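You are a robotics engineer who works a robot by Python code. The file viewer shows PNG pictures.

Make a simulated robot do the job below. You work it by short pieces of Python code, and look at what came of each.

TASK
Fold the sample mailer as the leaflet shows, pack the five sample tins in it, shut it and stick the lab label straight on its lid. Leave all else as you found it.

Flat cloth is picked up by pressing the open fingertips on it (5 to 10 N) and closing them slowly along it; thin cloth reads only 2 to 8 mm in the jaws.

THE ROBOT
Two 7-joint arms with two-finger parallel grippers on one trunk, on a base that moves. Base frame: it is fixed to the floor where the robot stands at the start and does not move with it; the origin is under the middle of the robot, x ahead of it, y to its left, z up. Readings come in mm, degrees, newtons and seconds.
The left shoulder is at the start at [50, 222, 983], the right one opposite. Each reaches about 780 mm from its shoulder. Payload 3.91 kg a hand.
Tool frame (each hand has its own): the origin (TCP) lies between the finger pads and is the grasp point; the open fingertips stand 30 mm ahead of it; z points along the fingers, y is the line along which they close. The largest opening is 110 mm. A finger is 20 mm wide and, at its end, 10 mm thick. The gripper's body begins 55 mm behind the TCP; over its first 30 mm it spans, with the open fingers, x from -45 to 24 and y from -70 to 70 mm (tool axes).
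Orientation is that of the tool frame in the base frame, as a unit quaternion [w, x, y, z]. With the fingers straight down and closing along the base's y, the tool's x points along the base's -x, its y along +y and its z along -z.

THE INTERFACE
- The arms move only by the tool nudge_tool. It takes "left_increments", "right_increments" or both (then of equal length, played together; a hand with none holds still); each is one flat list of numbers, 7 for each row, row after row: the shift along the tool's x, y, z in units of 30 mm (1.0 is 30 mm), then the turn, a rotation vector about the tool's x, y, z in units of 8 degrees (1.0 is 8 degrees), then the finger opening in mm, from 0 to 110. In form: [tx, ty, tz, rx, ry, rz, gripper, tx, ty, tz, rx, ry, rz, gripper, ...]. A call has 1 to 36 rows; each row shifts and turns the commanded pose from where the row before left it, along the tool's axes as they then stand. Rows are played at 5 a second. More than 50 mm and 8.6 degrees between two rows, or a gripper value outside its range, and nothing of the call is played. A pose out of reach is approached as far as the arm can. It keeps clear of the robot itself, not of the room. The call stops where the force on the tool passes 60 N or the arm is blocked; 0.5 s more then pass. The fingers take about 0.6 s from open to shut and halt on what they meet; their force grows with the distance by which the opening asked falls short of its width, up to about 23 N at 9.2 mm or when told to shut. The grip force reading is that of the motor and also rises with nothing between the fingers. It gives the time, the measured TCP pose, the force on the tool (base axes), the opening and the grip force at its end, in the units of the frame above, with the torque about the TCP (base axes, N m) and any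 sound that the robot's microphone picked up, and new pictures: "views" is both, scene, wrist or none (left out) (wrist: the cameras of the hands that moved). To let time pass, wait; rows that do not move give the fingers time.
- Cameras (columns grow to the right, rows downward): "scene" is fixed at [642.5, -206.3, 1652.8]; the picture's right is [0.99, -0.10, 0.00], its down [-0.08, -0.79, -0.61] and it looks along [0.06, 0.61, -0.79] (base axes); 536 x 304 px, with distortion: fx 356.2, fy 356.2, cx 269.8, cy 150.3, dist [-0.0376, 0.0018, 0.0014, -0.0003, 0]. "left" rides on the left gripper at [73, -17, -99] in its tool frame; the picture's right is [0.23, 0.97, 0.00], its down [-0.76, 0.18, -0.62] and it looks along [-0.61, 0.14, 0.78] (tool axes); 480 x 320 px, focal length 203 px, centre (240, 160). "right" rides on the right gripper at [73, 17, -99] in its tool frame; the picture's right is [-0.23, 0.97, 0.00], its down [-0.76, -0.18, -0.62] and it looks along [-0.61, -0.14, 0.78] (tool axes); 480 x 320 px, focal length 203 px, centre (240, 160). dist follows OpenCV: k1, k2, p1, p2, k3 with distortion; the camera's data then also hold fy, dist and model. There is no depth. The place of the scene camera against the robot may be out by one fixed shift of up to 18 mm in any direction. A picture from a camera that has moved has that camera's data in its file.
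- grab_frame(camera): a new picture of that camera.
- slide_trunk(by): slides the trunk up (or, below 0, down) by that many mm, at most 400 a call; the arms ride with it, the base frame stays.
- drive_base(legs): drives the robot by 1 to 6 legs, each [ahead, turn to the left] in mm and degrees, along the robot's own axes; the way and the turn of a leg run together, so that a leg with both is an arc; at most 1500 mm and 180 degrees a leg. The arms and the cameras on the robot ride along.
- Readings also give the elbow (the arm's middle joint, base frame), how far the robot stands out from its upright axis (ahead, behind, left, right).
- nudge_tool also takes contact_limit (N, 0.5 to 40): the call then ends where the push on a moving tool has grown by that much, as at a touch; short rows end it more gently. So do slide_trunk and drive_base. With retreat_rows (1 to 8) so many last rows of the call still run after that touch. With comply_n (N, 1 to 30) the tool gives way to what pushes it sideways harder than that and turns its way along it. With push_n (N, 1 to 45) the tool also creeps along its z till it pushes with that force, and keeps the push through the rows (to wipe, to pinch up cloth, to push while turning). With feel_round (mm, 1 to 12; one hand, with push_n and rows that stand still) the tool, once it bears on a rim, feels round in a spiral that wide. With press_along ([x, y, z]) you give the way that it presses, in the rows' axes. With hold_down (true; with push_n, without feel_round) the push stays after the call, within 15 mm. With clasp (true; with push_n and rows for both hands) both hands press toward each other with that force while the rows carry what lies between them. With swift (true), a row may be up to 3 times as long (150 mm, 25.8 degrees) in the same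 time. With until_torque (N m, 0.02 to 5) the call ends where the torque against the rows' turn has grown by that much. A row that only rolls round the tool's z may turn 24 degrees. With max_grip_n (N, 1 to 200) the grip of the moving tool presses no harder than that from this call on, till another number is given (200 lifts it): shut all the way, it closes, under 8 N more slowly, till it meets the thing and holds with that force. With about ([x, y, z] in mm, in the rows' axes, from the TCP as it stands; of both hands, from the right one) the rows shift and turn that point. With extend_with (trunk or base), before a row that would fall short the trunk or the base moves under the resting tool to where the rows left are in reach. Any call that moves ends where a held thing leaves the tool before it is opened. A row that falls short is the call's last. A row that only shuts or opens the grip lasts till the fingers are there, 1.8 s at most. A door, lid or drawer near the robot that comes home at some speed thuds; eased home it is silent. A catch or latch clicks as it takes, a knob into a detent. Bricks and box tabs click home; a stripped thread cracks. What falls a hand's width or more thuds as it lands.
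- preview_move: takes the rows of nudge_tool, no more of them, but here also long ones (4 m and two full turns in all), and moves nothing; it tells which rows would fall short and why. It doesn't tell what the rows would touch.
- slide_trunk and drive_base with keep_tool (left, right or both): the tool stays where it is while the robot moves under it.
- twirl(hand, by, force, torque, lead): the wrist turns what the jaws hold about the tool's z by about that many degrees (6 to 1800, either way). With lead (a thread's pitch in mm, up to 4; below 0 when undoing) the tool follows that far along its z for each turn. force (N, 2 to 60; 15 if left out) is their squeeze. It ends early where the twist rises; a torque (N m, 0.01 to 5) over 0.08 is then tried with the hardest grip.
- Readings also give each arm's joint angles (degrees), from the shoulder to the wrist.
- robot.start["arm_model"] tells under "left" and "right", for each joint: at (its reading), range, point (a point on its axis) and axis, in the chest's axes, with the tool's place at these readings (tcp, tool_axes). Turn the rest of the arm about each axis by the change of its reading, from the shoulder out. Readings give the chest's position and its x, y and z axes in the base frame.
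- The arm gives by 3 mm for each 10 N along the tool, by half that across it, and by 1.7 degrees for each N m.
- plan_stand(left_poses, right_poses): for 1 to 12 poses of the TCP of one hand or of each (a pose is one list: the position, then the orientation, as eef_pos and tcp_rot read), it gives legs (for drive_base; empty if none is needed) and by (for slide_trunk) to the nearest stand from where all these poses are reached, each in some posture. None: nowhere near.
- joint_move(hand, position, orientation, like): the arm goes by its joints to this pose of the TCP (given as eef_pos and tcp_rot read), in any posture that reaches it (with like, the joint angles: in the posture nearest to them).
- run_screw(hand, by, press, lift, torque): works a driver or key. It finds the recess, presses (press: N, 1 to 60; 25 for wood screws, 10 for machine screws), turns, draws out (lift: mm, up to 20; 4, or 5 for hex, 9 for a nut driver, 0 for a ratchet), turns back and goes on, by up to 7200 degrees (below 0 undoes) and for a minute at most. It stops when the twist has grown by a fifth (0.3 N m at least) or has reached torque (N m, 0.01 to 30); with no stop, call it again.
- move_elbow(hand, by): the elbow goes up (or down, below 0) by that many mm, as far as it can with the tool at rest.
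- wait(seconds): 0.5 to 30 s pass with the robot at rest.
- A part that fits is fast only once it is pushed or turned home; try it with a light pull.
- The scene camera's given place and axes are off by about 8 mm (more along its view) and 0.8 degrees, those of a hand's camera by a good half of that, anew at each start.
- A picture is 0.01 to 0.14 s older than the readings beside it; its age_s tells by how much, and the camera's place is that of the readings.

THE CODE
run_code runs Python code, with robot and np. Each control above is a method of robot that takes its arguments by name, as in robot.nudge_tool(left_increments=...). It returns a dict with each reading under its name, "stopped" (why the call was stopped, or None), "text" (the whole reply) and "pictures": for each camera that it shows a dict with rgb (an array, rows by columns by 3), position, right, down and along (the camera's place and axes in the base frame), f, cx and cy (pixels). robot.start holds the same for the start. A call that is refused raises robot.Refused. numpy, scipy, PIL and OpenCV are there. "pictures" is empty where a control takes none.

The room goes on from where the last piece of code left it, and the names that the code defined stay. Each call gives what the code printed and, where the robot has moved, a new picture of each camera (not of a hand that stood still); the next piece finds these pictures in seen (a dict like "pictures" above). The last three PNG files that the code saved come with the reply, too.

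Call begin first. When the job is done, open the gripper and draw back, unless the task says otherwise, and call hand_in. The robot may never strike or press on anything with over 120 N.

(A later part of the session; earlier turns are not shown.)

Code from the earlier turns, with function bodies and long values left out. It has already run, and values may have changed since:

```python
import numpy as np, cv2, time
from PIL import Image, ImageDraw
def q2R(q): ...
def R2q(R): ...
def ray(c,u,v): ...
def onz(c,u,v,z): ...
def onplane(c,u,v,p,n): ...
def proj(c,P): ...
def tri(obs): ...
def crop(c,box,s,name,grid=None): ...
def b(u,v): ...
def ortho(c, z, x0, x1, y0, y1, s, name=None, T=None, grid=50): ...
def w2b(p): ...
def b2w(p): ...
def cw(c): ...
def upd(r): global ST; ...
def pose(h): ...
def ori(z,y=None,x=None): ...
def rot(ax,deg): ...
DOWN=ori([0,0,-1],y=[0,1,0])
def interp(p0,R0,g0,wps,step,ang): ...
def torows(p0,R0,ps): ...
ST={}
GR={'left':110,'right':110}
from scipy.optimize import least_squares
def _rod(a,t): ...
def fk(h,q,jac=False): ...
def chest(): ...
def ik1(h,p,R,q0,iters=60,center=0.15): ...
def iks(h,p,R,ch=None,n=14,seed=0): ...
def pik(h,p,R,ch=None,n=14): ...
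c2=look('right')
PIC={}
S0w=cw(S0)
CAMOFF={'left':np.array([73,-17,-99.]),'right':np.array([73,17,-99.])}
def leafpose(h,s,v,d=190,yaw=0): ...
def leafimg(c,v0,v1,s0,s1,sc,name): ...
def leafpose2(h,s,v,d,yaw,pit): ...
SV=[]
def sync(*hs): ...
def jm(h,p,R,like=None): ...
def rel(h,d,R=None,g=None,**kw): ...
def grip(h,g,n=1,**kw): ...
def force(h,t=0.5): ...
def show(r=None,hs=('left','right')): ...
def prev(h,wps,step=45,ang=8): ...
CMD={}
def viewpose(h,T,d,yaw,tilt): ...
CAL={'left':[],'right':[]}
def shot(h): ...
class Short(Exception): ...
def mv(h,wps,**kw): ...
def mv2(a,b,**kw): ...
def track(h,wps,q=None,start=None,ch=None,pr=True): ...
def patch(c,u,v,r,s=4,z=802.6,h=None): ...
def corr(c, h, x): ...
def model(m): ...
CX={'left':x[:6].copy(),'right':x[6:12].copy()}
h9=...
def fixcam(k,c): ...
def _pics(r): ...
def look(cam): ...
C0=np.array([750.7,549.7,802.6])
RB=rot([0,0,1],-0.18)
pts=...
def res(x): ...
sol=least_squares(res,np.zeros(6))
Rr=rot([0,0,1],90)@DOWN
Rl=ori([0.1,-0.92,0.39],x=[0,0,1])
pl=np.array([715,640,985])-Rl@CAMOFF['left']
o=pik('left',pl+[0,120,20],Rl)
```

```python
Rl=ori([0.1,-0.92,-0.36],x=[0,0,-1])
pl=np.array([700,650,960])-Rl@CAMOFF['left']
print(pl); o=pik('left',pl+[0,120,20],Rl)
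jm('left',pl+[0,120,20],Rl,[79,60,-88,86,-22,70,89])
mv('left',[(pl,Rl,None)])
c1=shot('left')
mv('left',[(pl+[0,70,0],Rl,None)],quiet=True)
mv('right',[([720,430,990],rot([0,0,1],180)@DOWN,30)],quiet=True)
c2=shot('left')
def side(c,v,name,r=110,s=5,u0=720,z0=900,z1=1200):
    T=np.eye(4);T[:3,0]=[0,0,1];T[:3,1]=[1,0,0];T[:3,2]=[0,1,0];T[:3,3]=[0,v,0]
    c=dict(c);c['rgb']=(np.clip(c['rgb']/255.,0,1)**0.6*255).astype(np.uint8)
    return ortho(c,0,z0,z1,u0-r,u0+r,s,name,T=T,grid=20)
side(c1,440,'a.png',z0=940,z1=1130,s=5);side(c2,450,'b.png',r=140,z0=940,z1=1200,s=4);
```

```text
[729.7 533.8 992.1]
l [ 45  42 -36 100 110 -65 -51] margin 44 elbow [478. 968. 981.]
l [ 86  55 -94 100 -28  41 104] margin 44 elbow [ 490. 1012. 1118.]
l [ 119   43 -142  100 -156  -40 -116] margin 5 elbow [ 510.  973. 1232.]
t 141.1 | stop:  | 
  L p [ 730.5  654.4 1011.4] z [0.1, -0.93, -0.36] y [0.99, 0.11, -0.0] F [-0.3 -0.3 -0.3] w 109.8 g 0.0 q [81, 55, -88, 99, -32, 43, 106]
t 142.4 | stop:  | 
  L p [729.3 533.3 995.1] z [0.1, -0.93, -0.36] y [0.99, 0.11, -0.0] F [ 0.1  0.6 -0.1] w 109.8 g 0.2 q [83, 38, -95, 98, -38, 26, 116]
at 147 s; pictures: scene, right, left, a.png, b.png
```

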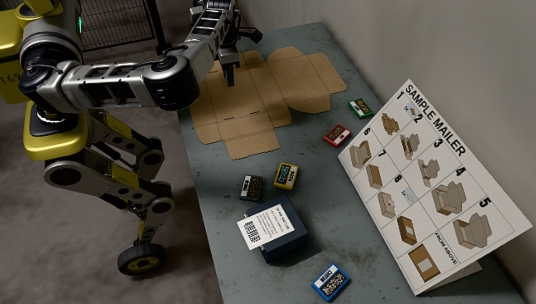

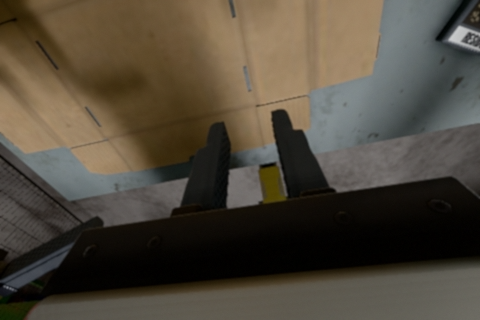

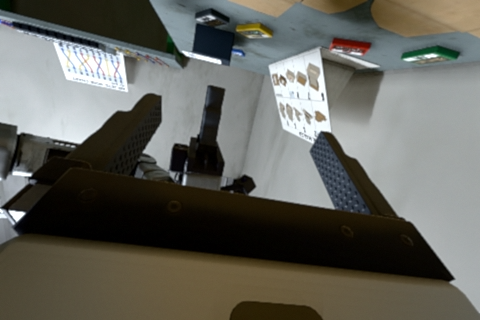

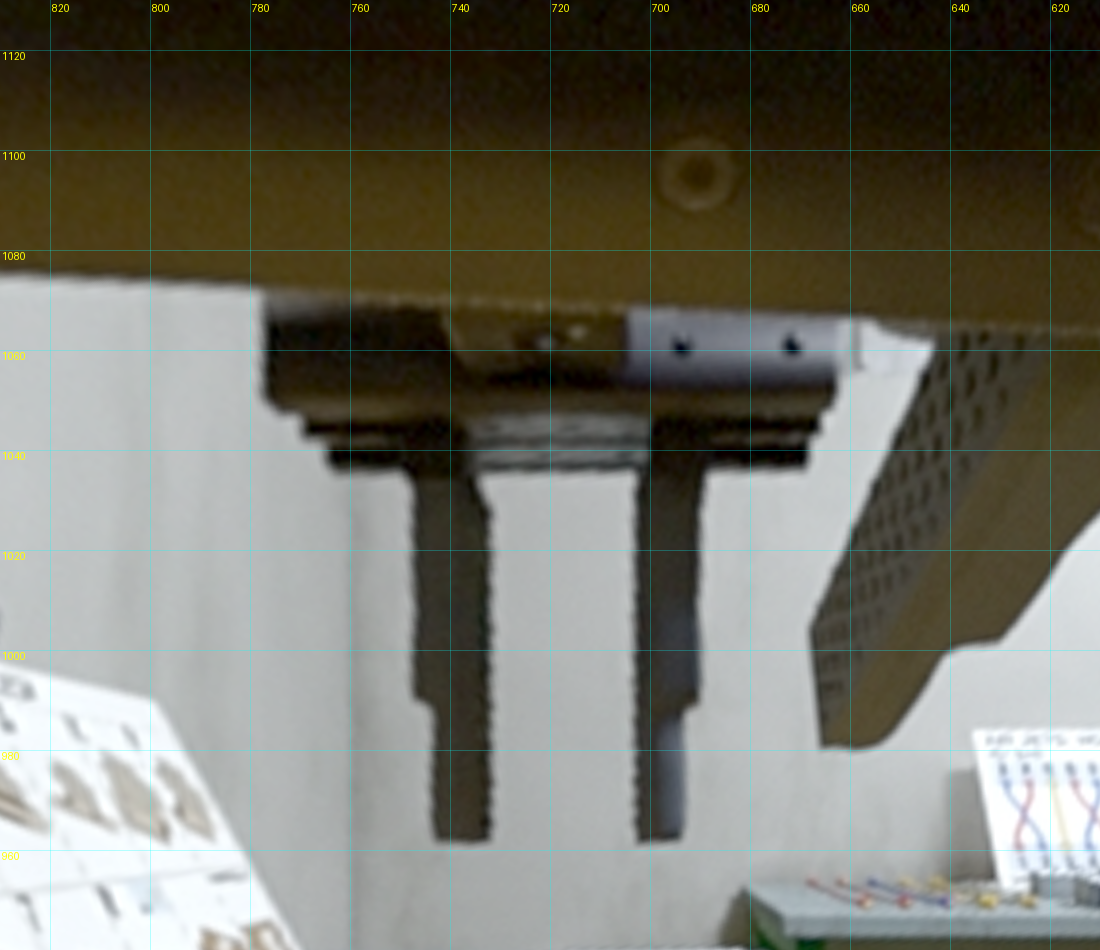

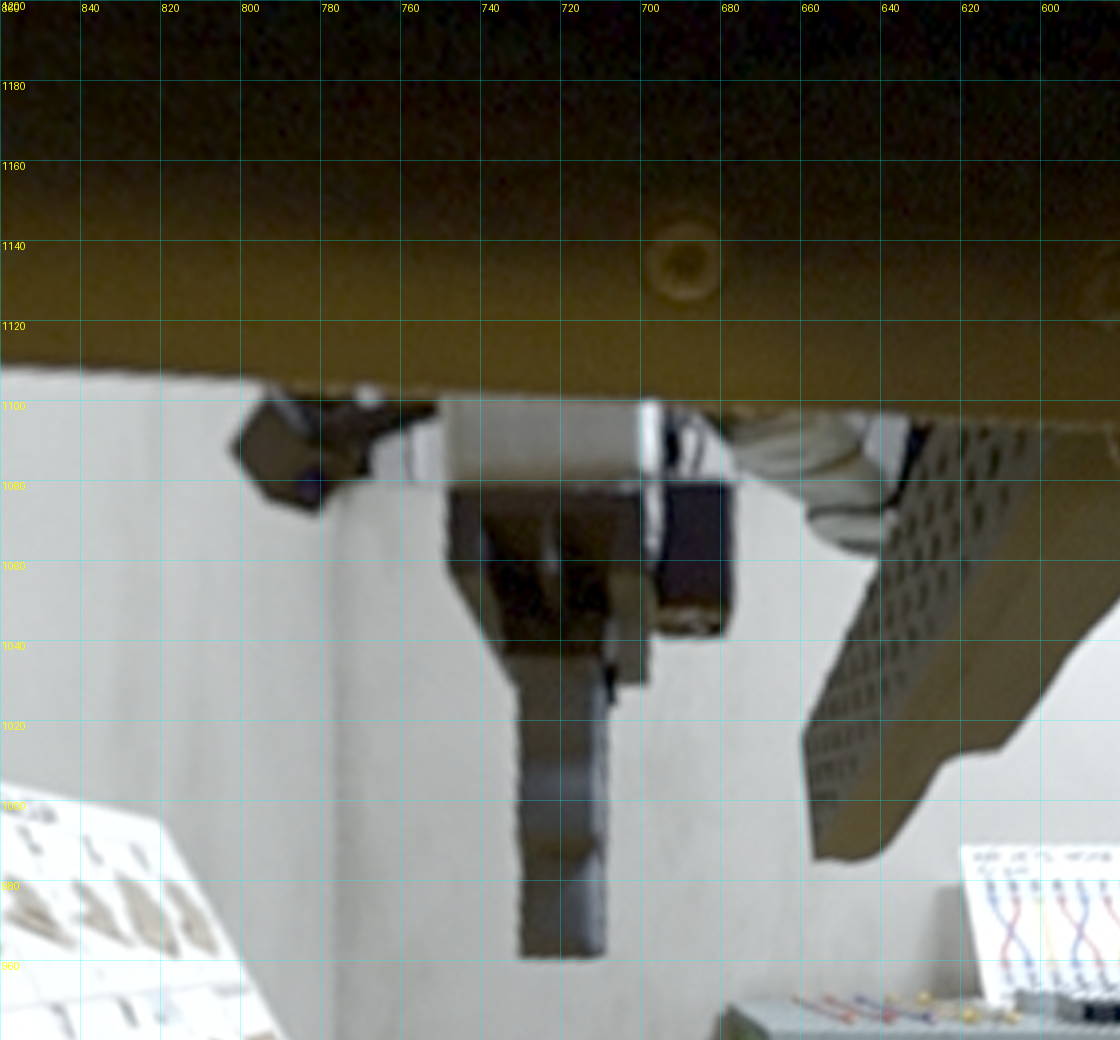

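```python
h10=r'''
def at(R,tool_pt,P): return np.array(P,float)-R@np.array(tool_pt,float)
def tp(h,tool_pt):
    p,R=pose(h); return p+R@np.array(tool_pt,float)
def yawR(y): return rot([0,0,1],y)@DOWN
def touch(h,d,lim=3,step=1.5,**kw):
    r=rel(h,d,step=step,contact_limit=lim,quiet=True,**kw); return bool(r['stopped'])
def settle(h,p=None,n=2):
    """remove the tracking error in free air"""
    p=CMD[h][0].copy() if p is None else np.array(p,float)
    for i in range(n):
        e=p-pose(h)[0]
        if np.linalg.norm(e)<0.6: break
        rel(h,e,quiet=True,tail=1)
    CMD[h]=(CMD[h][0]-(CMD[h][0]-pose(h)[0]),CMD[h][1])
'''
exec(h10); open('h.py','a').write(h10)
RL=rot([0,1,0],-4)@yawR(-90)
mv('left',[([700,720,1000],Rl,None)],quiet=True)
jm('left',[660,700,980],RL,[98,40,-109,110,91,-88,-22])
mv('right',[([785,490,900],yawR(90),50),([785,490,845],None,50)],quiet=True)
touch('right',[0,0,-20],4)
rel('right',[0,0,-7],tail=3)
OUT=[0,-55,30]
mv('left',[(at(RL,OUT,[584,625,850]),RL,110),(at(RL,OUT,[584,625,812]),RL,110)])
print(tp('left',OUT))
touch('left',[0,0,-16],3,step=1.2); print(tp('left',OUT))
```

```text
t 151.8 | stop:  | 
  L p [660.1 699.7 979.9] z [0.07, 0.0, -1.0] y [1.0, -0.01, 0.07] F [0.4 0.  0.6] w 109.8 g 0.1 q [103, 42, -97, 115, 95, -86, -19]
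t 158.1 | stop: stopped in row 12 (right hand): the force on the tool changed by as much as was asked; the commanded pose now  | 
  R p [783.9 489.9 832.2] z [-0.0, -0.0, -1.0] y [-1.0, 0.0, 0.0] F [-0.   0.7  1. ] w 50.2 g 0.1 q [91, 14, -114, 70, 100, -68, -35]
t 159.0 | stop:  | 
  R p [786.3 489.7 831.3] z [-0.0, -0.0, -1.0] y [-1.0, 0.0, 0.0] F [-3.  -2.3 14.9] w 49.4 g 0.1 q [91, 14, -114, 69, 100, -68, -35]
t 161.4 | stop:  | 
  L p [635.7 624.5 846.1] z [0.08, -0.0, -1.0] y [1.0, -0.01, 0.08] F [-0.2 -0.5  0. ] w 109.8 g 0.1 q [89, 27, -107, 112, 78, -74, -4]
[583.1 624.7 812. ]
t 164.4 | stop: stopped in row 12 (left hand): the force on the tool changed by as much as was asked; the commanded pose now l | 
  L p [638.5 624.5 835.2] z [0.07, 0.0, -1.0] y [1.0, -0.01, 0.07] F [ 0.4  0.4 -0.4] w 109.8 g 0.1 q [88, 27, -107, 112, 77, -74, -4]
[585.9 624.8 801.2]
at 164 s; pictures: scene, right, left
```

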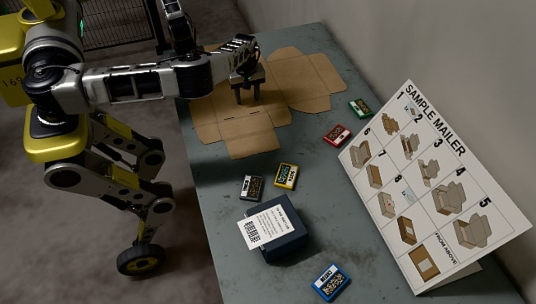

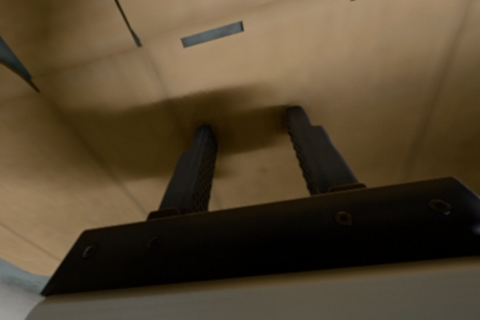

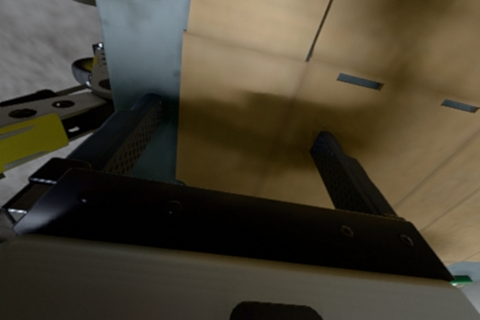

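```python
rel('left',[0,0,-1],tail=3); print(tp('left',OUT))
for i in range(8):
    rel('left',[1.5,0,0],tail=2,quiet=True); F=b2w(ST['left_ft_force']); print(tp('left',OUT),F,b2w(ST['right_ft_force']),pose('right')[0])
    if F[0]<-4.5: break
```

```text
t 165.2 | stop:  | 
  L p [638.8 624.9 834.7] z [0.07, 0.0, -1.0] y [1.0, -0.01, 0.07] F [0.5 0.2 4.1] w 109.8 g 0.1 q [88, 27, -107, 111, 77, -74, -4]
[586.1 625.2 800.9]
[584.4 625.9 801.3] [0.  1.1 3.7] [1.8 1.6 1.6] [786.2 489.5 833.1]
[587.1 624.9 801.2] [-2.3  0.4  2.6] [0.3 0.  2.3] [786.1 489.4 833.1]
[587.1 625.  801.1] [-4.3  0.8  4.9] [0.3 1.  2.8] [785.9 489.4 833.1]
[590.6 626.1 801.5] [-3.4  1.2  3.3] [-1.1 -0.1  1.6] [785.9 489.4 833.1]
[591.  625.3 800.8] [-3.4  0.8  2.8] [-0.6  0.9  2.5] [785.9 489.4 833.1]
[592.2 625.1 801.1] [-3.   0.6  3. ] [-0.2 -1.2  1.9] [785.9 489.4 833.1]
[592.1 624.1 800.7] [-2.4  0.5  3.3] [-0.6 -0.5  2.1] [785.9 489.4 833.1]
[595.  626.1 801.4] [-2.3 -0.2  2.8] [-0.7 -0.3  2.4] [785.9 489.4 833.1]
at 171 s; pictures: scene, left
```

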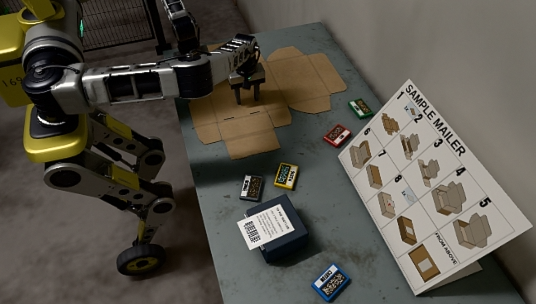

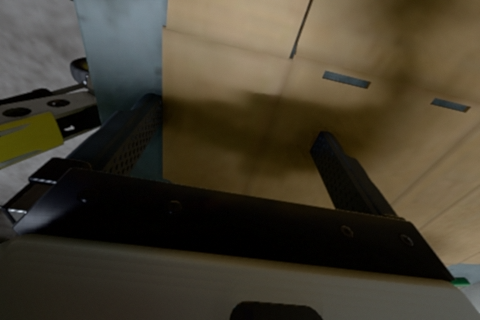

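```python
def hold(h,n=20,rows=6):
    r=upd(robot.nudge_tool(**{h+'_increments':[0,0,0,0,0,0,GR[h]]*rows},push_n=n,hold_down=True)); sync(h); show(r,(h,)); return r
hold('right',22)
show(None,('left',))
for i in range(6):
    rel('left',[1.2,0,0],tail=2,quiet=True); F=b2w(ST['left_ft_force']); print(tp('left',OUT),F,b2w(ST['right_ft_force']),pose('right')[0],chest()[0])
    if F[0]<-7: break
```

```text
t 172.2 | stop:  | 
  R p [785.9 489.4 832.9] z [-0.0, -0.0, -1.0] y [-1.0, 0.0, 0.0] F [-4.5 -3.1 21.6] w 50.1 g 0.0 q [91, 14, -113, 69, 99, -69, -35]
  L p [647.7 626.  835.4] z [0.07, 0.0, -1.0] y [1.0, -0.0, 0.07] F [ 0.1 -0.4  3. ] w 110.1 g 0.0 q [88, 26, -107, 109, 78, -73, -7]
[595.2 626.2 801.5] [-2.6 -0.   1.8] [-3.5 -2.9 21.2] [785.9 489.4 832.9] [ 261.1  549.7 1124. ]
[595.3 626.  801.4] [-4.1  1.7  2.2] [-3.5 -3.2 21.1] [785.9 489.4 832.9] [ 261.   549.8 1124.1]
[595.7 625.7 800.8] [-4.2  2.5 -0.4] [-4.4 -3.5 22.5] [786.5 489.5 832.9] [ 261.   549.9 1124.1]
[596.1 625.9 801. ] [-5.2  1.6  1.8] [-2.4 -2.9 22.1] [786.7 489.5 832.9] [ 260.9  549.8 1124.1]
[597.5 626.8 801.6] [-6.7  2.   2.2] [-1.9 -3.1 21.4] [787.1 491.6 833.1] [ 260.9  549.8 1124. ]
[598.2 626.3 800.3] [-8.   1.3  2.7] [-1.5 -2.6 22. ] [787.4 491.7 833.1] [ 260.9  549.8 1124.1]
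at 177 s; pictures: scene, left
```

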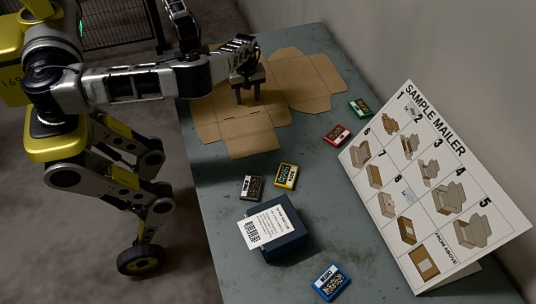

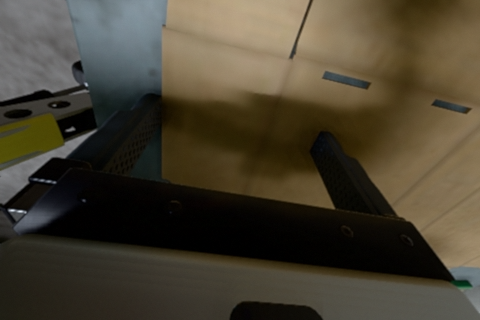

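```python
p0=CMD['left'][0].copy()
for a in (4,8,14,20):
    t=np.radians(a); mv('left',[(p0+[77*(1-np.cos(t)),0,77*np.sin(t)],None,None)],step=2,tail=2,quiet=True); print(a,tp('left',OUT),b2w(ST['left_ft_force']),b2w(ST['right_ft_force']),pose('right')[0])
```

```text
4 [598.6 627.1 805.1] [-5.5  1.4 -1.3] [-1.4 -2.3 21.3] [786.8 490.2 833.3]
8 [603.2 625.5 811.1] [-0.3  0.6 -0.8] [-0.5 -2.1 22.6] [786.9 490.2 833.3]
14 [604.7 625.7 819.8] [ 0.1  0.3 -0.8] [-0.4 -0.7 21.4] [786.9 490.2 833.3]
20 [605.9 624.1 826.9] [ 0.2 -0.1  0.2] [ 1.3 -2.1 21.6] [786.9 490.2 833.3]
at 182 s; pictures: scene, left
```

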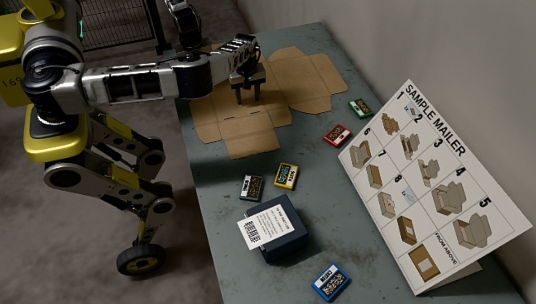

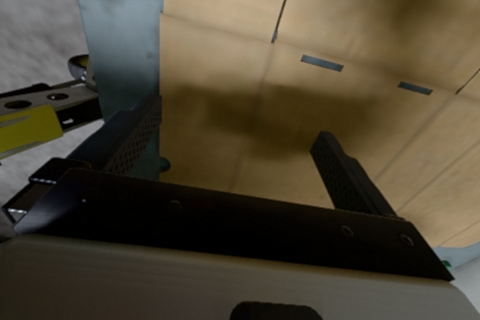

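```python
h11=r'''
def Hm(axis,pt,deg):
    T=np.eye(4); R=rot(axis,deg) if deg else np.eye(3); T[:3,:3]=R; T[:3,3]=np.array(pt,float)-R@np.array(pt,float); return T
BX=dict(u=750.7,v=549.7,yaw=-0.18,z=802.6)
ANG={k:0. for k in 'F B L T wL wR eFL eFR eBL eBR sL sR pL pR iL iR'.split()}
def panels(A=None,B=None):
    A={**ANG,**(A or {})};B={**BX,**(B or {})}
    T0=np.eye(4);T0[:3,:3]=rot([0,0,1],B['yaw']) if B['yaw'] else np.eye(3);T0[:3,3]=[B['u'],B['v'],B['z']]
    hz=HZ; P={}
    P['base']=(T0,[(-81.5,-126.5),(81.5,-126.5),(81.5,126.5),(-81.5,126.5)])
    TF=T0@Hm([0,1,0],[-81.5,0,hz],A['F']); P['F']=(TF,[(-81.5,-123.5),(-158.5,-123.5),(-158.5,-10),(-148,0),(-158.5,10),(-158.5,123.5),(-81.5,123.5)])
    TB=T0@Hm([0,-1,0],[81.5,0,hz],A['B']); P['B']=(TB,[(81.5,-123.5),(157,-123.5),(157,123.5),(81.5,123.5)])
    TL=TB@Hm([0,-1,0],[157,0,hz],A['L']); P['L']=(TL,[(157,-114.5),(315.5,-114.5),(315.5,114.5),(157,114.5)])
    TT=TL@Hm([0,-1,0],[315.5,0,hz],A['T']); P['T']=(TT,[(315.5,-110),(368,-110),(381,-105),(386,-92),(386,92),(381,105),(368,110),(315.5,110)])
    for n,s in(('L',1),('R',-1)):
        P['w'+n]=(TL@Hm([s,0,0],[0,s*114.5,hz],A['w'+n]),[(160,s*114.5),(166,s*134),(182,s*153),(205,s*169),(228,s*180.5),(286,s*180.5),(309,s*114.5)])
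        P['eF'+n]=(TF@Hm([s,0,0],[0,s*123.5,hz],A['eF'+n]),[(-85,s*123.5),(-85,s*200.5),(-140,s*200.5),(-153,s*177),(-156,s*123.5)])
        P['eB'+n]=(TB@Hm([s,0,0],[0,s*123.5,hz],A['eB'+n]),[(85,s*123.5),(85,s*200.5),(140,s*200.5),(153,s*177),(156,s*123.5)])
        TS=T0@Hm([s,0,0],[0,s*126.5,hz],A['s'+n]); P['s'+n]=(TS,[(-83.5,s*126.5),(-83.5,s*200),(83.5,s*200),(83.5,s*126.5)])
        TP=TS@Hm([s,0,0],[0,s*200,hz],A['p'+n]); P['p'+n]=(TP,[(-79,s*200),(-79,s*209),(79,s*209),(79,s*200)])
        TI=TP@Hm([s,0,0],[0,s*209,hz],A['i'+n]); P['i'+n]=(TI,[(-78.5,s*209),(-76,s*280.5),(76,s*280.5),(78.5,s*209)])
        for k,a in(('1',-43.2),('2',43.2)): P['slot'+n+k]=(T0,[(a-16.5,s*117),(a+16.5,s*117),(a+16.5,s*121.6),(a-16.5,s*121.6)])
    return P
HZ=-1.6
def pp(name,a,b,dz=0,A=None,B=None):
    T=panels(A,B)[name][0]; return T[:3,:3]@[a,b,dz]+T[:3,3]
def overlay(c,name,A=None,B=None,s=2.5,box=None,only=None,gam=1.0,dz=0):
    H,W=c['rgb'].shape[:2]; box=box or (0,0,W,H if W>500 else 230)
    rgb=(np.clip(c['rgb']/255.,0,1)**gam*255).astype(np.uint8)
    im=Image.fromarray(rgb).crop(box); im=im.resize((int(im.width*s),int(im.height*s)),Image.BICUBIC); d=ImageDraw.Draw(im,'RGBA')
    for k,(T,poly) in panels(A,B).items():
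        if only is not None and k not in only: continue
        X=np.array([T[:3,:3]@[a,b,dz]+T[:3,3] for a,b in poly])
        for p,q in zip(X,np.roll(X,-1,0)):
            L=np.linspace(p,q,12); L=L[((L-c['position'])@c['along'])>20]
            if len(L)>1:
                uv=(proj(c,L)+.5-box[:2])*s
                if np.abs(uv).max()<2e4: d.line([tuple(x) for x in uv],fill=(0,255,255,150))
    for u in range((box[0]//20+1)*20,box[2],20):
        x=(u+.5-box[0])*s; d.line([(x,0),(x,6)],fill=(255,255,0)); d.text((x-8,6),str(u),fill=(255,255,0))
    for v in range((box[1]//20+1)*20,box[3],20):
        y=(v+.5-box[1])*s; d.line([(0,y),(6,y)],fill=(255,255,0)); d.text((8,y-5),str(v),fill=(255,255,0))
    im.save(name); return im
SB=(150,0,380,180)
'''
exec(h11); open('h.py','a').write(h11)
BX['u']=754.7
overlay(look('left'),'a.png'); overlay(look('scene'),'b.png',box=SB,s=5); overlay(look('right'),'c.png');
```

```text
at 182 s; pictures: a.png, b.png, c.png
```

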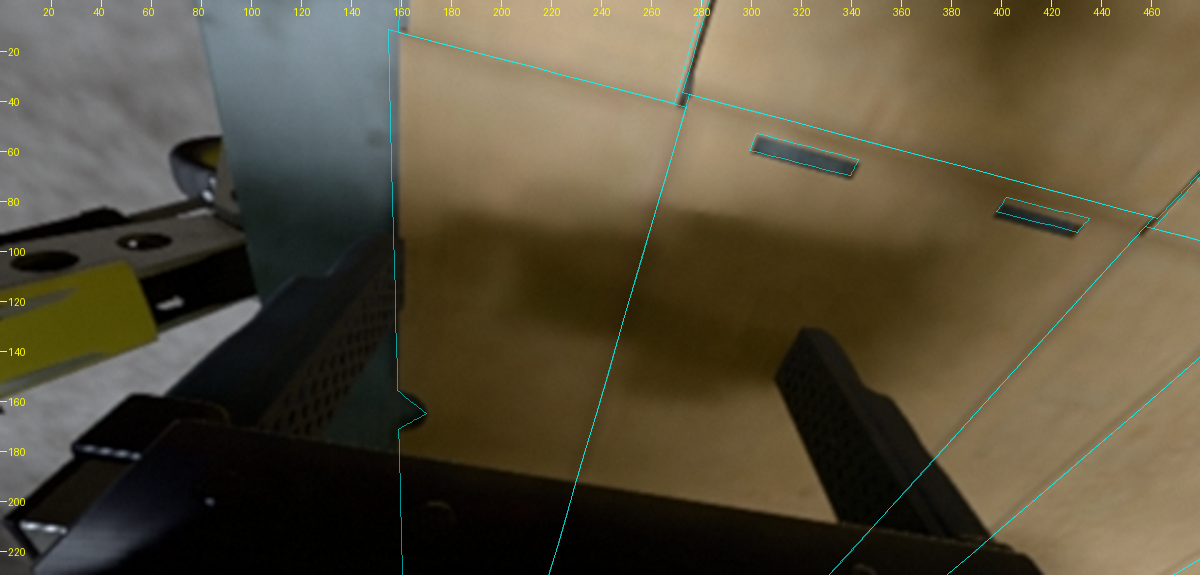

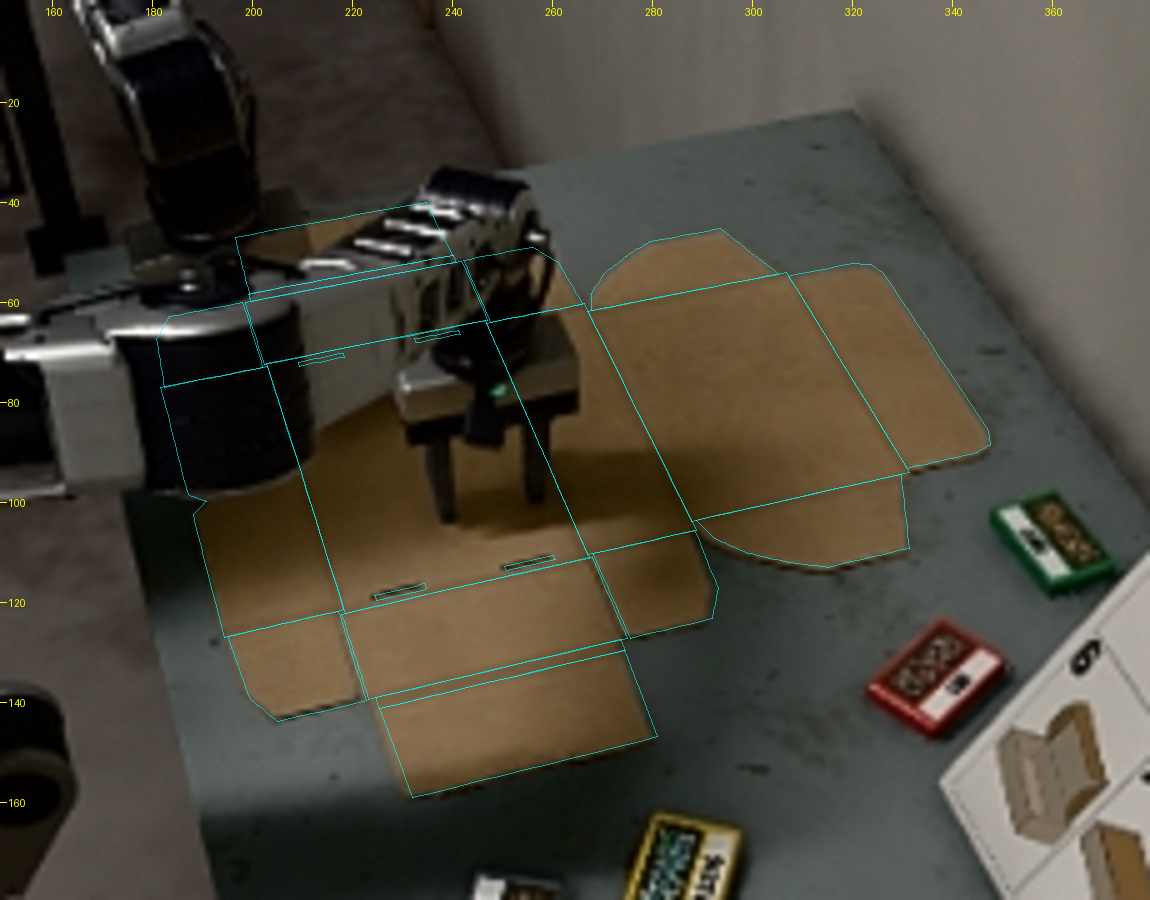

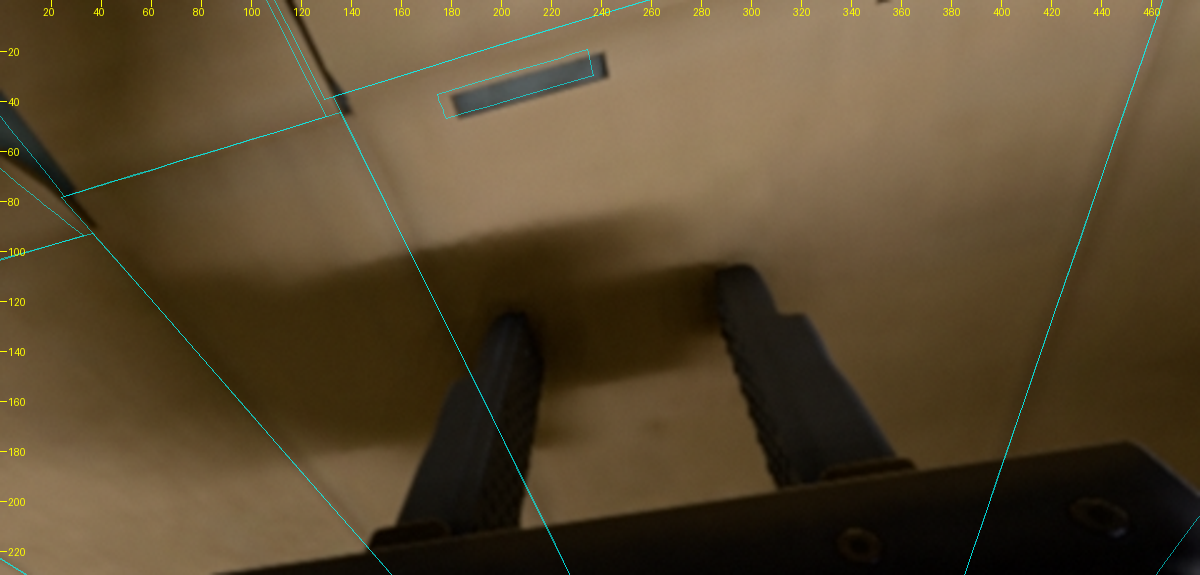

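```python
RL=rot([0,1,0],-2.6)@yawR(-90)
mv('left',[(at(RL,OUT,[588,600,826]),RL,110),(at(RL,OUT,[588,600,808]),RL,110)],quiet=True)
hold('right',35)
touch('left',[0,0,-14],3,step=1.2); print(tp('left',OUT))
rel('left',[0,0,-1.2],tail=1,quiet=True)
for i in range(12):
    rel('left',[2.5,0,0],tail=2,quiet=True); F=b2w(ST['left_ft_force']); print(tp('left',OUT),F,b2w(ST['right_ft_force']),pose('right')[0])
    if F[0]<-15: break
```

```text
t 184.0 | stop:  | 
  R p [786.9 490.3 833.2] z [0.0, -0.0, -1.0] y [-1.0, 0.01, -0.0] F [-2.  -3.2 35. ] w 49.9 g 0.0 q [91, 14, -113, 68, 99, -70, -35]
t 186.2 | stop: stopped in row 8 (left hand): the force on the tool changed by as much as was asked; the commanded pose now li | 
  L p [638.5 601.  834. ] z [0.05, 0.0, -1.0] y [1.0, -0.0, 0.05] F [-0.5 -0.8  0.2] w 110.1 g 0.0 q [87, 22, -106, 107, 79, -74, -4]
[585.1 601.2 801.2]
[586.2 598.8 800.6] [-2.1  0.7  2.1] [-2.5 -3.2 34.1] [786.9 490.3 833.3]
[589.1 598.6 800.2] [-2.7  1.9  2. ] [-2.  -4.4 34.5] [786.9 490.3 833.3]
[590.1 599.4 799.5] [-2.7  0.9  2.9] [-1.  -4.5 34.5] [786.9 490.3 833.3]
[593.8 598.1 799.2] [-2.5  0.3  2.6] [-1.9 -4.7 33.9] [786.9 490.3 833.3]
[594.9 599.2 800.2] [-3.8  0.6  4.4] [-1.4 -3.7 33.9] [786.9 490.3 833.3]
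[598.8 598.8 801.2] [-4.9  2.   4. ] [-1.3 -3.4 34.4] [786.9 490.3 833.3]
[598.9 598.7 801.3] [-8.1  1.6  4.3] [-1.1 -3.9 34.5] [786.9 490.3 833.3]
[599.2 599.3 800.3] [-11.5   1.3   1.6] [-0.3 -3.8 32.7] [787.  490.2 833.3]
[600.4 600.  799.9] [-14.1   2.2   2.3] [ 0.5 -3.8 34.4] [788.5 489.6 833.1]
t 194.3 | stop: stopped in row 2 (right hand): the force on the tool passed its limit at 79 N (the readings are from after the | stops so far: 1, the hardest at 79 N
  L p [657.6 600.3 831.2] z [0.02, 0.0, -1.0] y [1.0, -0.01, 0.02] F [-0.4  1.5  2.5] w 110.1 g 0.1 q [86, 21, -105, 102, 82, -75, -9]
[603.4 600.9 799.9] [-0.4  1.5  2.5] [1.4 0.2 4.5] [792.3 491.3 833.3]
[605.  600.3 801.2] [-5.3  1.6  4.6] [ 2.3 -0.7  3.8] [792.  491.2 833.3]
[605.9 600.5 800.4] [-5.2  2.4  2.2] [ 1.9 -0.8  4.3] [791.9 491.  833.3]
at 196 s; hardest force stop 79 N; pictures: scene, right, left
```

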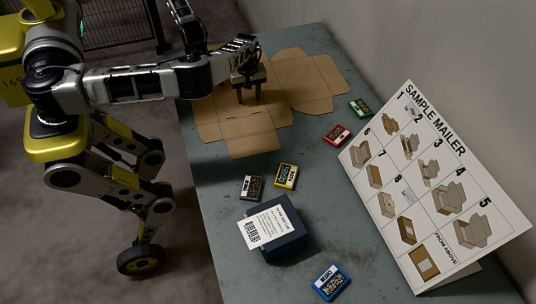

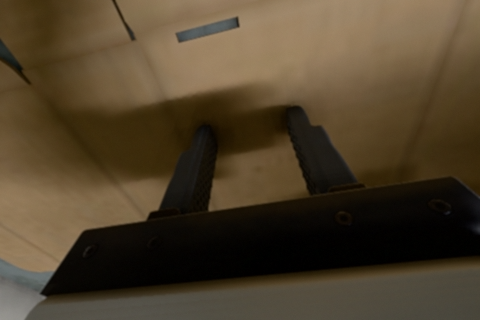

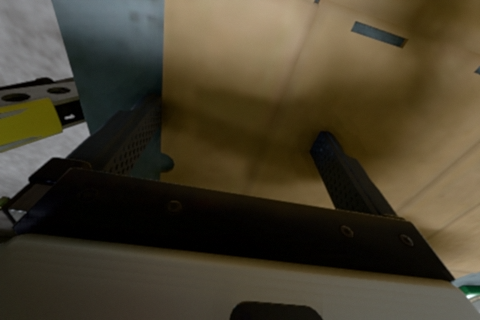

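```python
sync()
mv('left',[(CMD['left'][0]+[-4,0,10],None,None),([640,720,980],None,None)],quiet=True)
show()
sync('right')
r=mv('right',[(CMD['right'][0]+[-86,0,0],None,None)],step=6,push_n=6)
rel('right',[0,0,30],quiet=True)
BX['u']=676
overlay(look('left'),'a.png'); overlay(look('scene'),'b.png',box=SB,s=5);
```

```text
L p [643.4 720.1 977.8] z [0.02, 0.0, -1.0] y [1.0, -0.01, 0.02] F [-0.1  0.6  0.5] w 110.1 g 0.1 q [103, 47, -96, 117, 98, -89, -22]
  R p [792.  491.  833.2] z [0.0, 0.0, -1.0] y [-1.0, 0.01, -0.0] F [ 0.3 -0.5  5.2] w 49.8 g 0.1 q [91, 14, -112, 68, 99, -70, -35]
t 201.1 | stop:  | stops so far: 1, the hardest at 79 N
  R p [706.2 490.5 831.9] z [0.0, 0.0, -1.0] y [-1.0, 0.01, -0.0] F [ 2.2 -0.9  6.9] w 49.8 g 0.1 q [94, 22, -114, 94, 92, -68, -17]
at 202 s; pictures: scene, right, left, a.png, b.png
```

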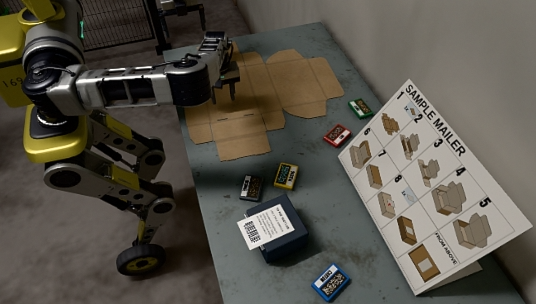

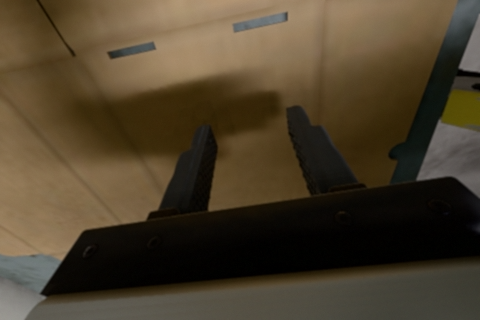

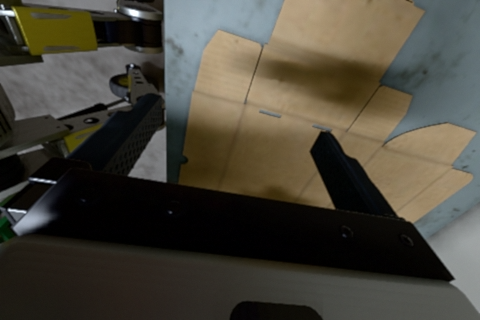

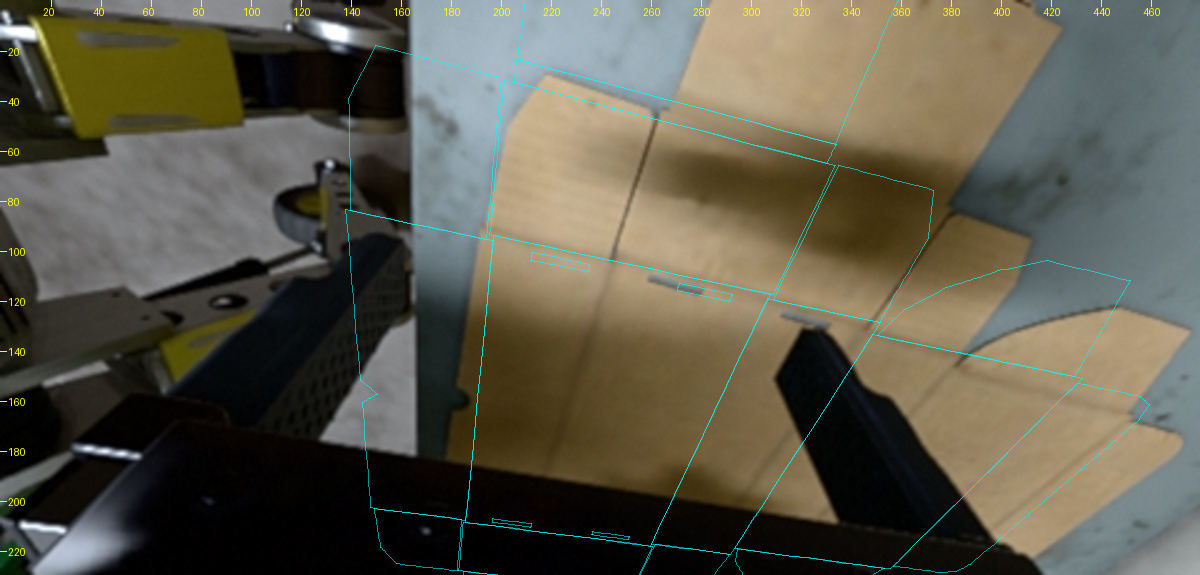

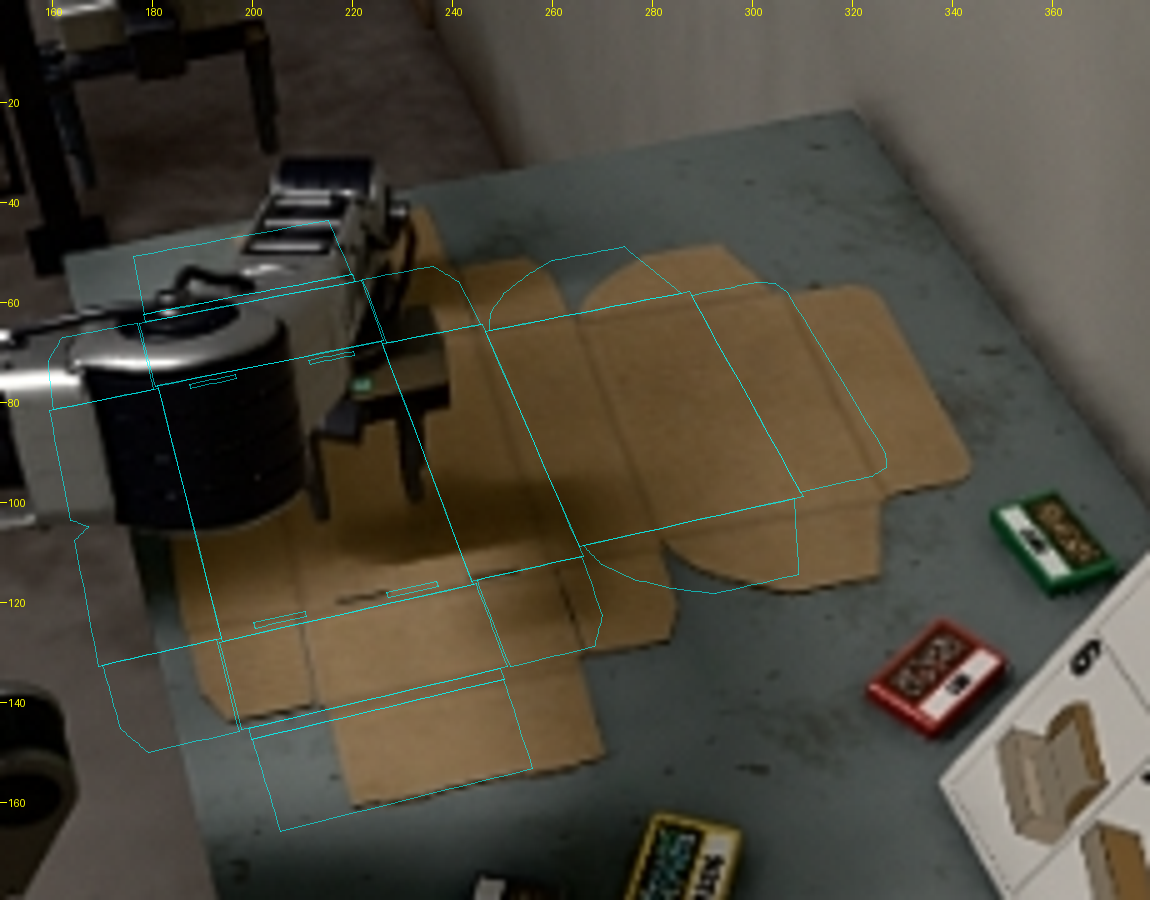

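```python
h12=r'''
from scipy.optimize import minimize
from scipy.ndimage import map_coordinates
def chroma(c,sig):
    a=cv2.GaussianBlur(c['rgb'].astype(np.float32),(0,0),sig)
    return np.clip(np.log((a[...,0]+6)/(a[...,2]+6)),0.0,0.55)
def edgepts(keys,A=None,B=None,ds=6):
    P=panels(A,B); out=[]
    flat={k:np.array(v[1],np.float32) for k,v in P.items() if not k.startswith('slot')}
    for k in keys:
        T,poly=P[k]; poly=np.array(poly,float); cen=poly.mean(0)
        for p,q in zip(poly,np.roll(poly,-1,0)):
            L=np.linalg.norm(q-p); d=(q-p)/L; n=np.array([d[1],-d[0]])
            if cv2.pointPolygonTest(poly.astype(np.float32),tuple(map(float,(p+q)/2+n)),False)>0: n=-n
            for s_ in np.arange(3,L-2,ds):
                x=p+d*s_
                if any(cv2.pointPolygonTest(f,tuple(map(float,x+n*6)),False)>=0 for f in flat.values()): continue
                out.append((k,x,n))
    return out
def fitpose(cams,keys=None,free=('u','v','yaw'),A=None,apply=True):
    keys=keys or [k for k in panels() if not k.startswith('slot') and k!='base']
    E=edgepts(keys); grp={k:(np.array([e[1] for e in E if e[0]==k]),np.array([e[2] for e in E if e[0]==k])) for k in keys if any(e[0]==k for e in E)}
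    x=np.array([BX[f] if f in BX else {**ANG,**(A or {})}[f] for f in free],float)
    for sig,off in((4,9),(2,5),(0.8,2.5)):
        G=[chroma(c,sig*(0.5 if 'dist' in c else 1)) for c in cams]
        def cost(x):
            P=panels({**(A or {}),**{f:v for f,v in zip(free,x) if f in ANG}},{f:v for f,v in zip(free,x) if f in BX}); tot=0
            for sg in(1,-1):
                X=np.concatenate([np.c_[p-sg*off*n,np.full(len(p),-1.0)]@P[k][0][:3,:3].T+P[k][0][:3,3] for k,(p,n) in grp.items()])
                vals=[]
                for c,g in zip(cams,G):
                    uv=proj(c,X); ok=((X-c['position'])@c['along'])>20
                    v_=map_coordinates(g,[uv[:,1],uv[:,0]],order=1,mode='constant',cval=np.nan); v_[~ok]=np.nan; vals.append(v_)
                tot=tot+sg*np.concatenate(vals)
            return -np.nansum(np.clip(tot,0,None))
        st=np.array([(off if f in('u','v') else off/3 if f=='yaw' else off) for f in free])
        r=minimize(cost,x,method='Nelder-Mead',options=dict(initial_simplex=np.vstack([x,x+np.diag(st)]),xatol=0.05,fatol=0.01)); x=r.x
    d={f:round(float(v),1) for f,v in zip(free,x)}; print('fit',d,round(-r.fun,1))
    if apply:
        for f,v in d.items(): (BX if f in BX else ANG)[f]=v
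    return d
'''
exec(h12); open('h.py','a').write(h12)
BX.update(u=734,v=548,yaw=-3)
fitpose([PIC['scene']],apply=False); fitpose([PIC['left']],apply=False); fitpose([PIC['scene'],PIC['left']])
overlay(PIC['scene'],'b.png',box=SB,s=5);
```

```text
fit {'u': 737.3, 'v': 546.6, 'yaw': -3.8} 64.8
fit {'u': 735.8, 'v': 547.5, 'yaw': -3.8} 48.5
fit {'u': 736.3, 'v': 546.9, 'yaw': -3.7} 112.0
at 202 s; pictures: b.png
```

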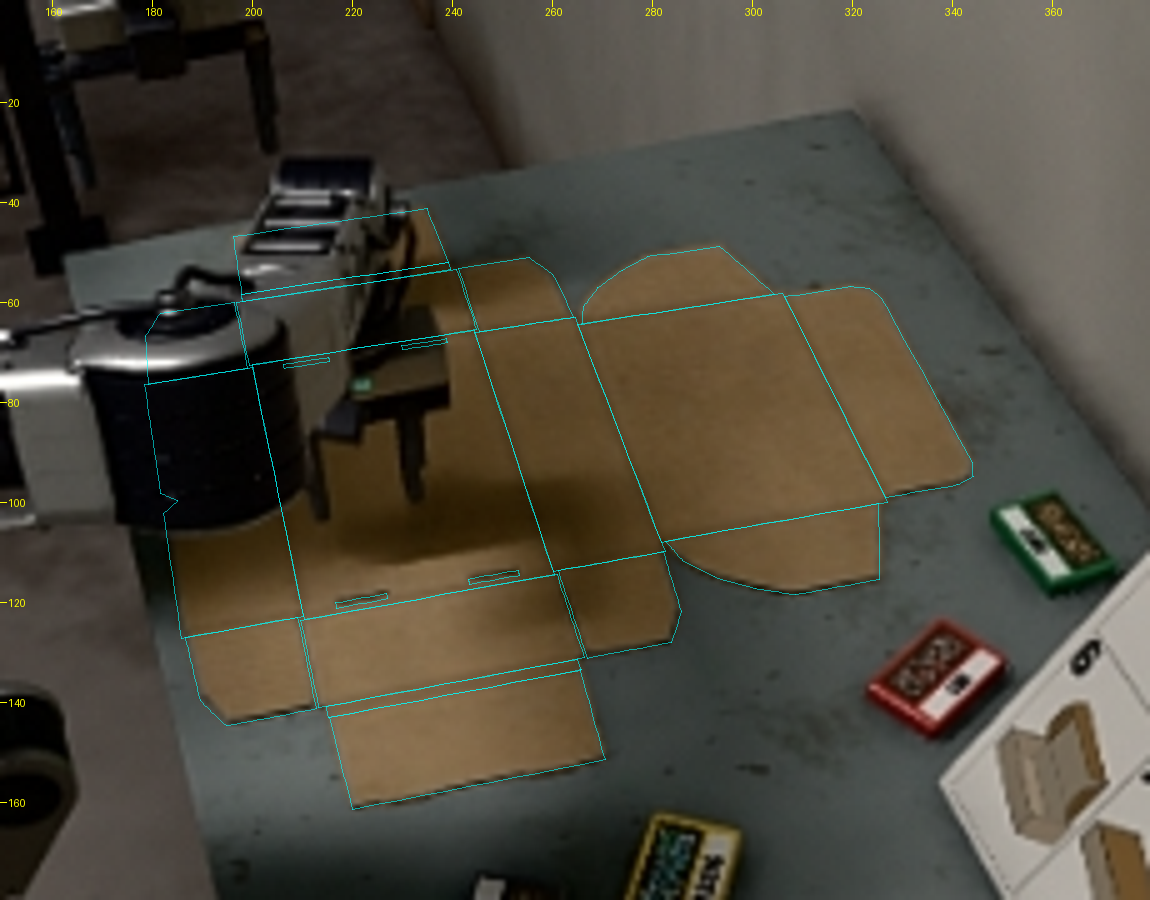

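```python
mv2([([848,790,900],yawR(-90),0),([848,790,838],None,0)],[([820,298,900],yawR(90),0),([820,298,838],None,0)])
touch('left',[0,0,-14],3,step=1.2); touch('right',[0,0,-14],3,step=1.2)
pl,pr=CMD['left'][0],CMD['right'][0]
r=mv2([([812,790,pl[2]],None,0),([765,790,pl[2]],None,0)],[([812,298,pr[2]],None,0),([765,298,pr[2]],None,0)],step=4,push_n=2.5); sync()
mv2([(CMD['left'][0]+[6,0,4],None,0),(CMD['left'][0]+[6,0,100],None,0)],[(CMD['right'][0]+[6,0,4],None,0),(CMD['right'][0]+[6,-60,100],None,0)],quiet=True)
BX.update(u=678,v=547,yaw=0)
fitpose([look('scene'),look('left')])
overlay(PIC['scene'],'b.png',box=SB,s=5);
```

```text
t 204.7 | stop:  | stops so far: 1, the hardest at 79 N
  L p [851.7 791.  836.1] z [-0.0, 0.0, -1.0] y [1.0, -0.0, -0.0] F [0.2 0.1 0. ] w 0.0 g 13.5 q [82, 23, -99, 46, 93, -77, -68]
  R p [820.9 299.7 836.7] z [0.0, 0.0, -1.0] y [-1.0, 0.0, -0.0] F [ 0.3  0.3 -0.8] w 0.0 g 18.0 q [90, 36, -113, 67, 100, -69, -59]
t 206.9 | stop: stopped in row 9 (left hand): the force on the tool changed by as much as was asked; the commanded pose now li | stops so far: 1, the hardest at 79 N
  L p [849.2 792.7 830. ] z [-0.0, 0.0, -1.0] y [1.0, -0.0, -0.0] F [-0.2 -0.7  1.4] w 0.0 g 13.9 q [82, 23, -98, 47, 92, -76, -68]
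t 209.1 | stop: stopped in row 8 (right hand): the force on the tool changed by as much as was asked; the commanded pose now l | stops so far: 1, the hardest at 79 N
  R p [820.3 297.8 829.6] z [0.0, -0.0, -1.0] y [-1.0, 0.0, -0.0] F [ 0.4 -0.4  0.3] w 0.0 g 18.1 q [90, 35, -113, 66, 99, -68, -59]
t 213.9 | stop:  | stops so far: 1, the hardest at 79 N
  L p [766.  788.4 829.6] z [-0.0, 0.0, -1.0] y [1.0, -0.0, -0.0] F [0.3 0.3 2.5] w 0.0 g 13.3 q [82, 40, -100, 81, 86, -75, -49]
  R p [766.  299.3 831.5] z [0.0, -0.0, -1.0] y [-1.0, 0.0, -0.0] F [0.6 0.3 1. ] w 0.0 g 17.9 q [92, 44, -114, 85, 94, -67, -49]
fit {'u': 678.2, 'v': 541.2, 'yaw': 0.1} 87.6
at 215 s; pictures: scene, right, left, b.png
```

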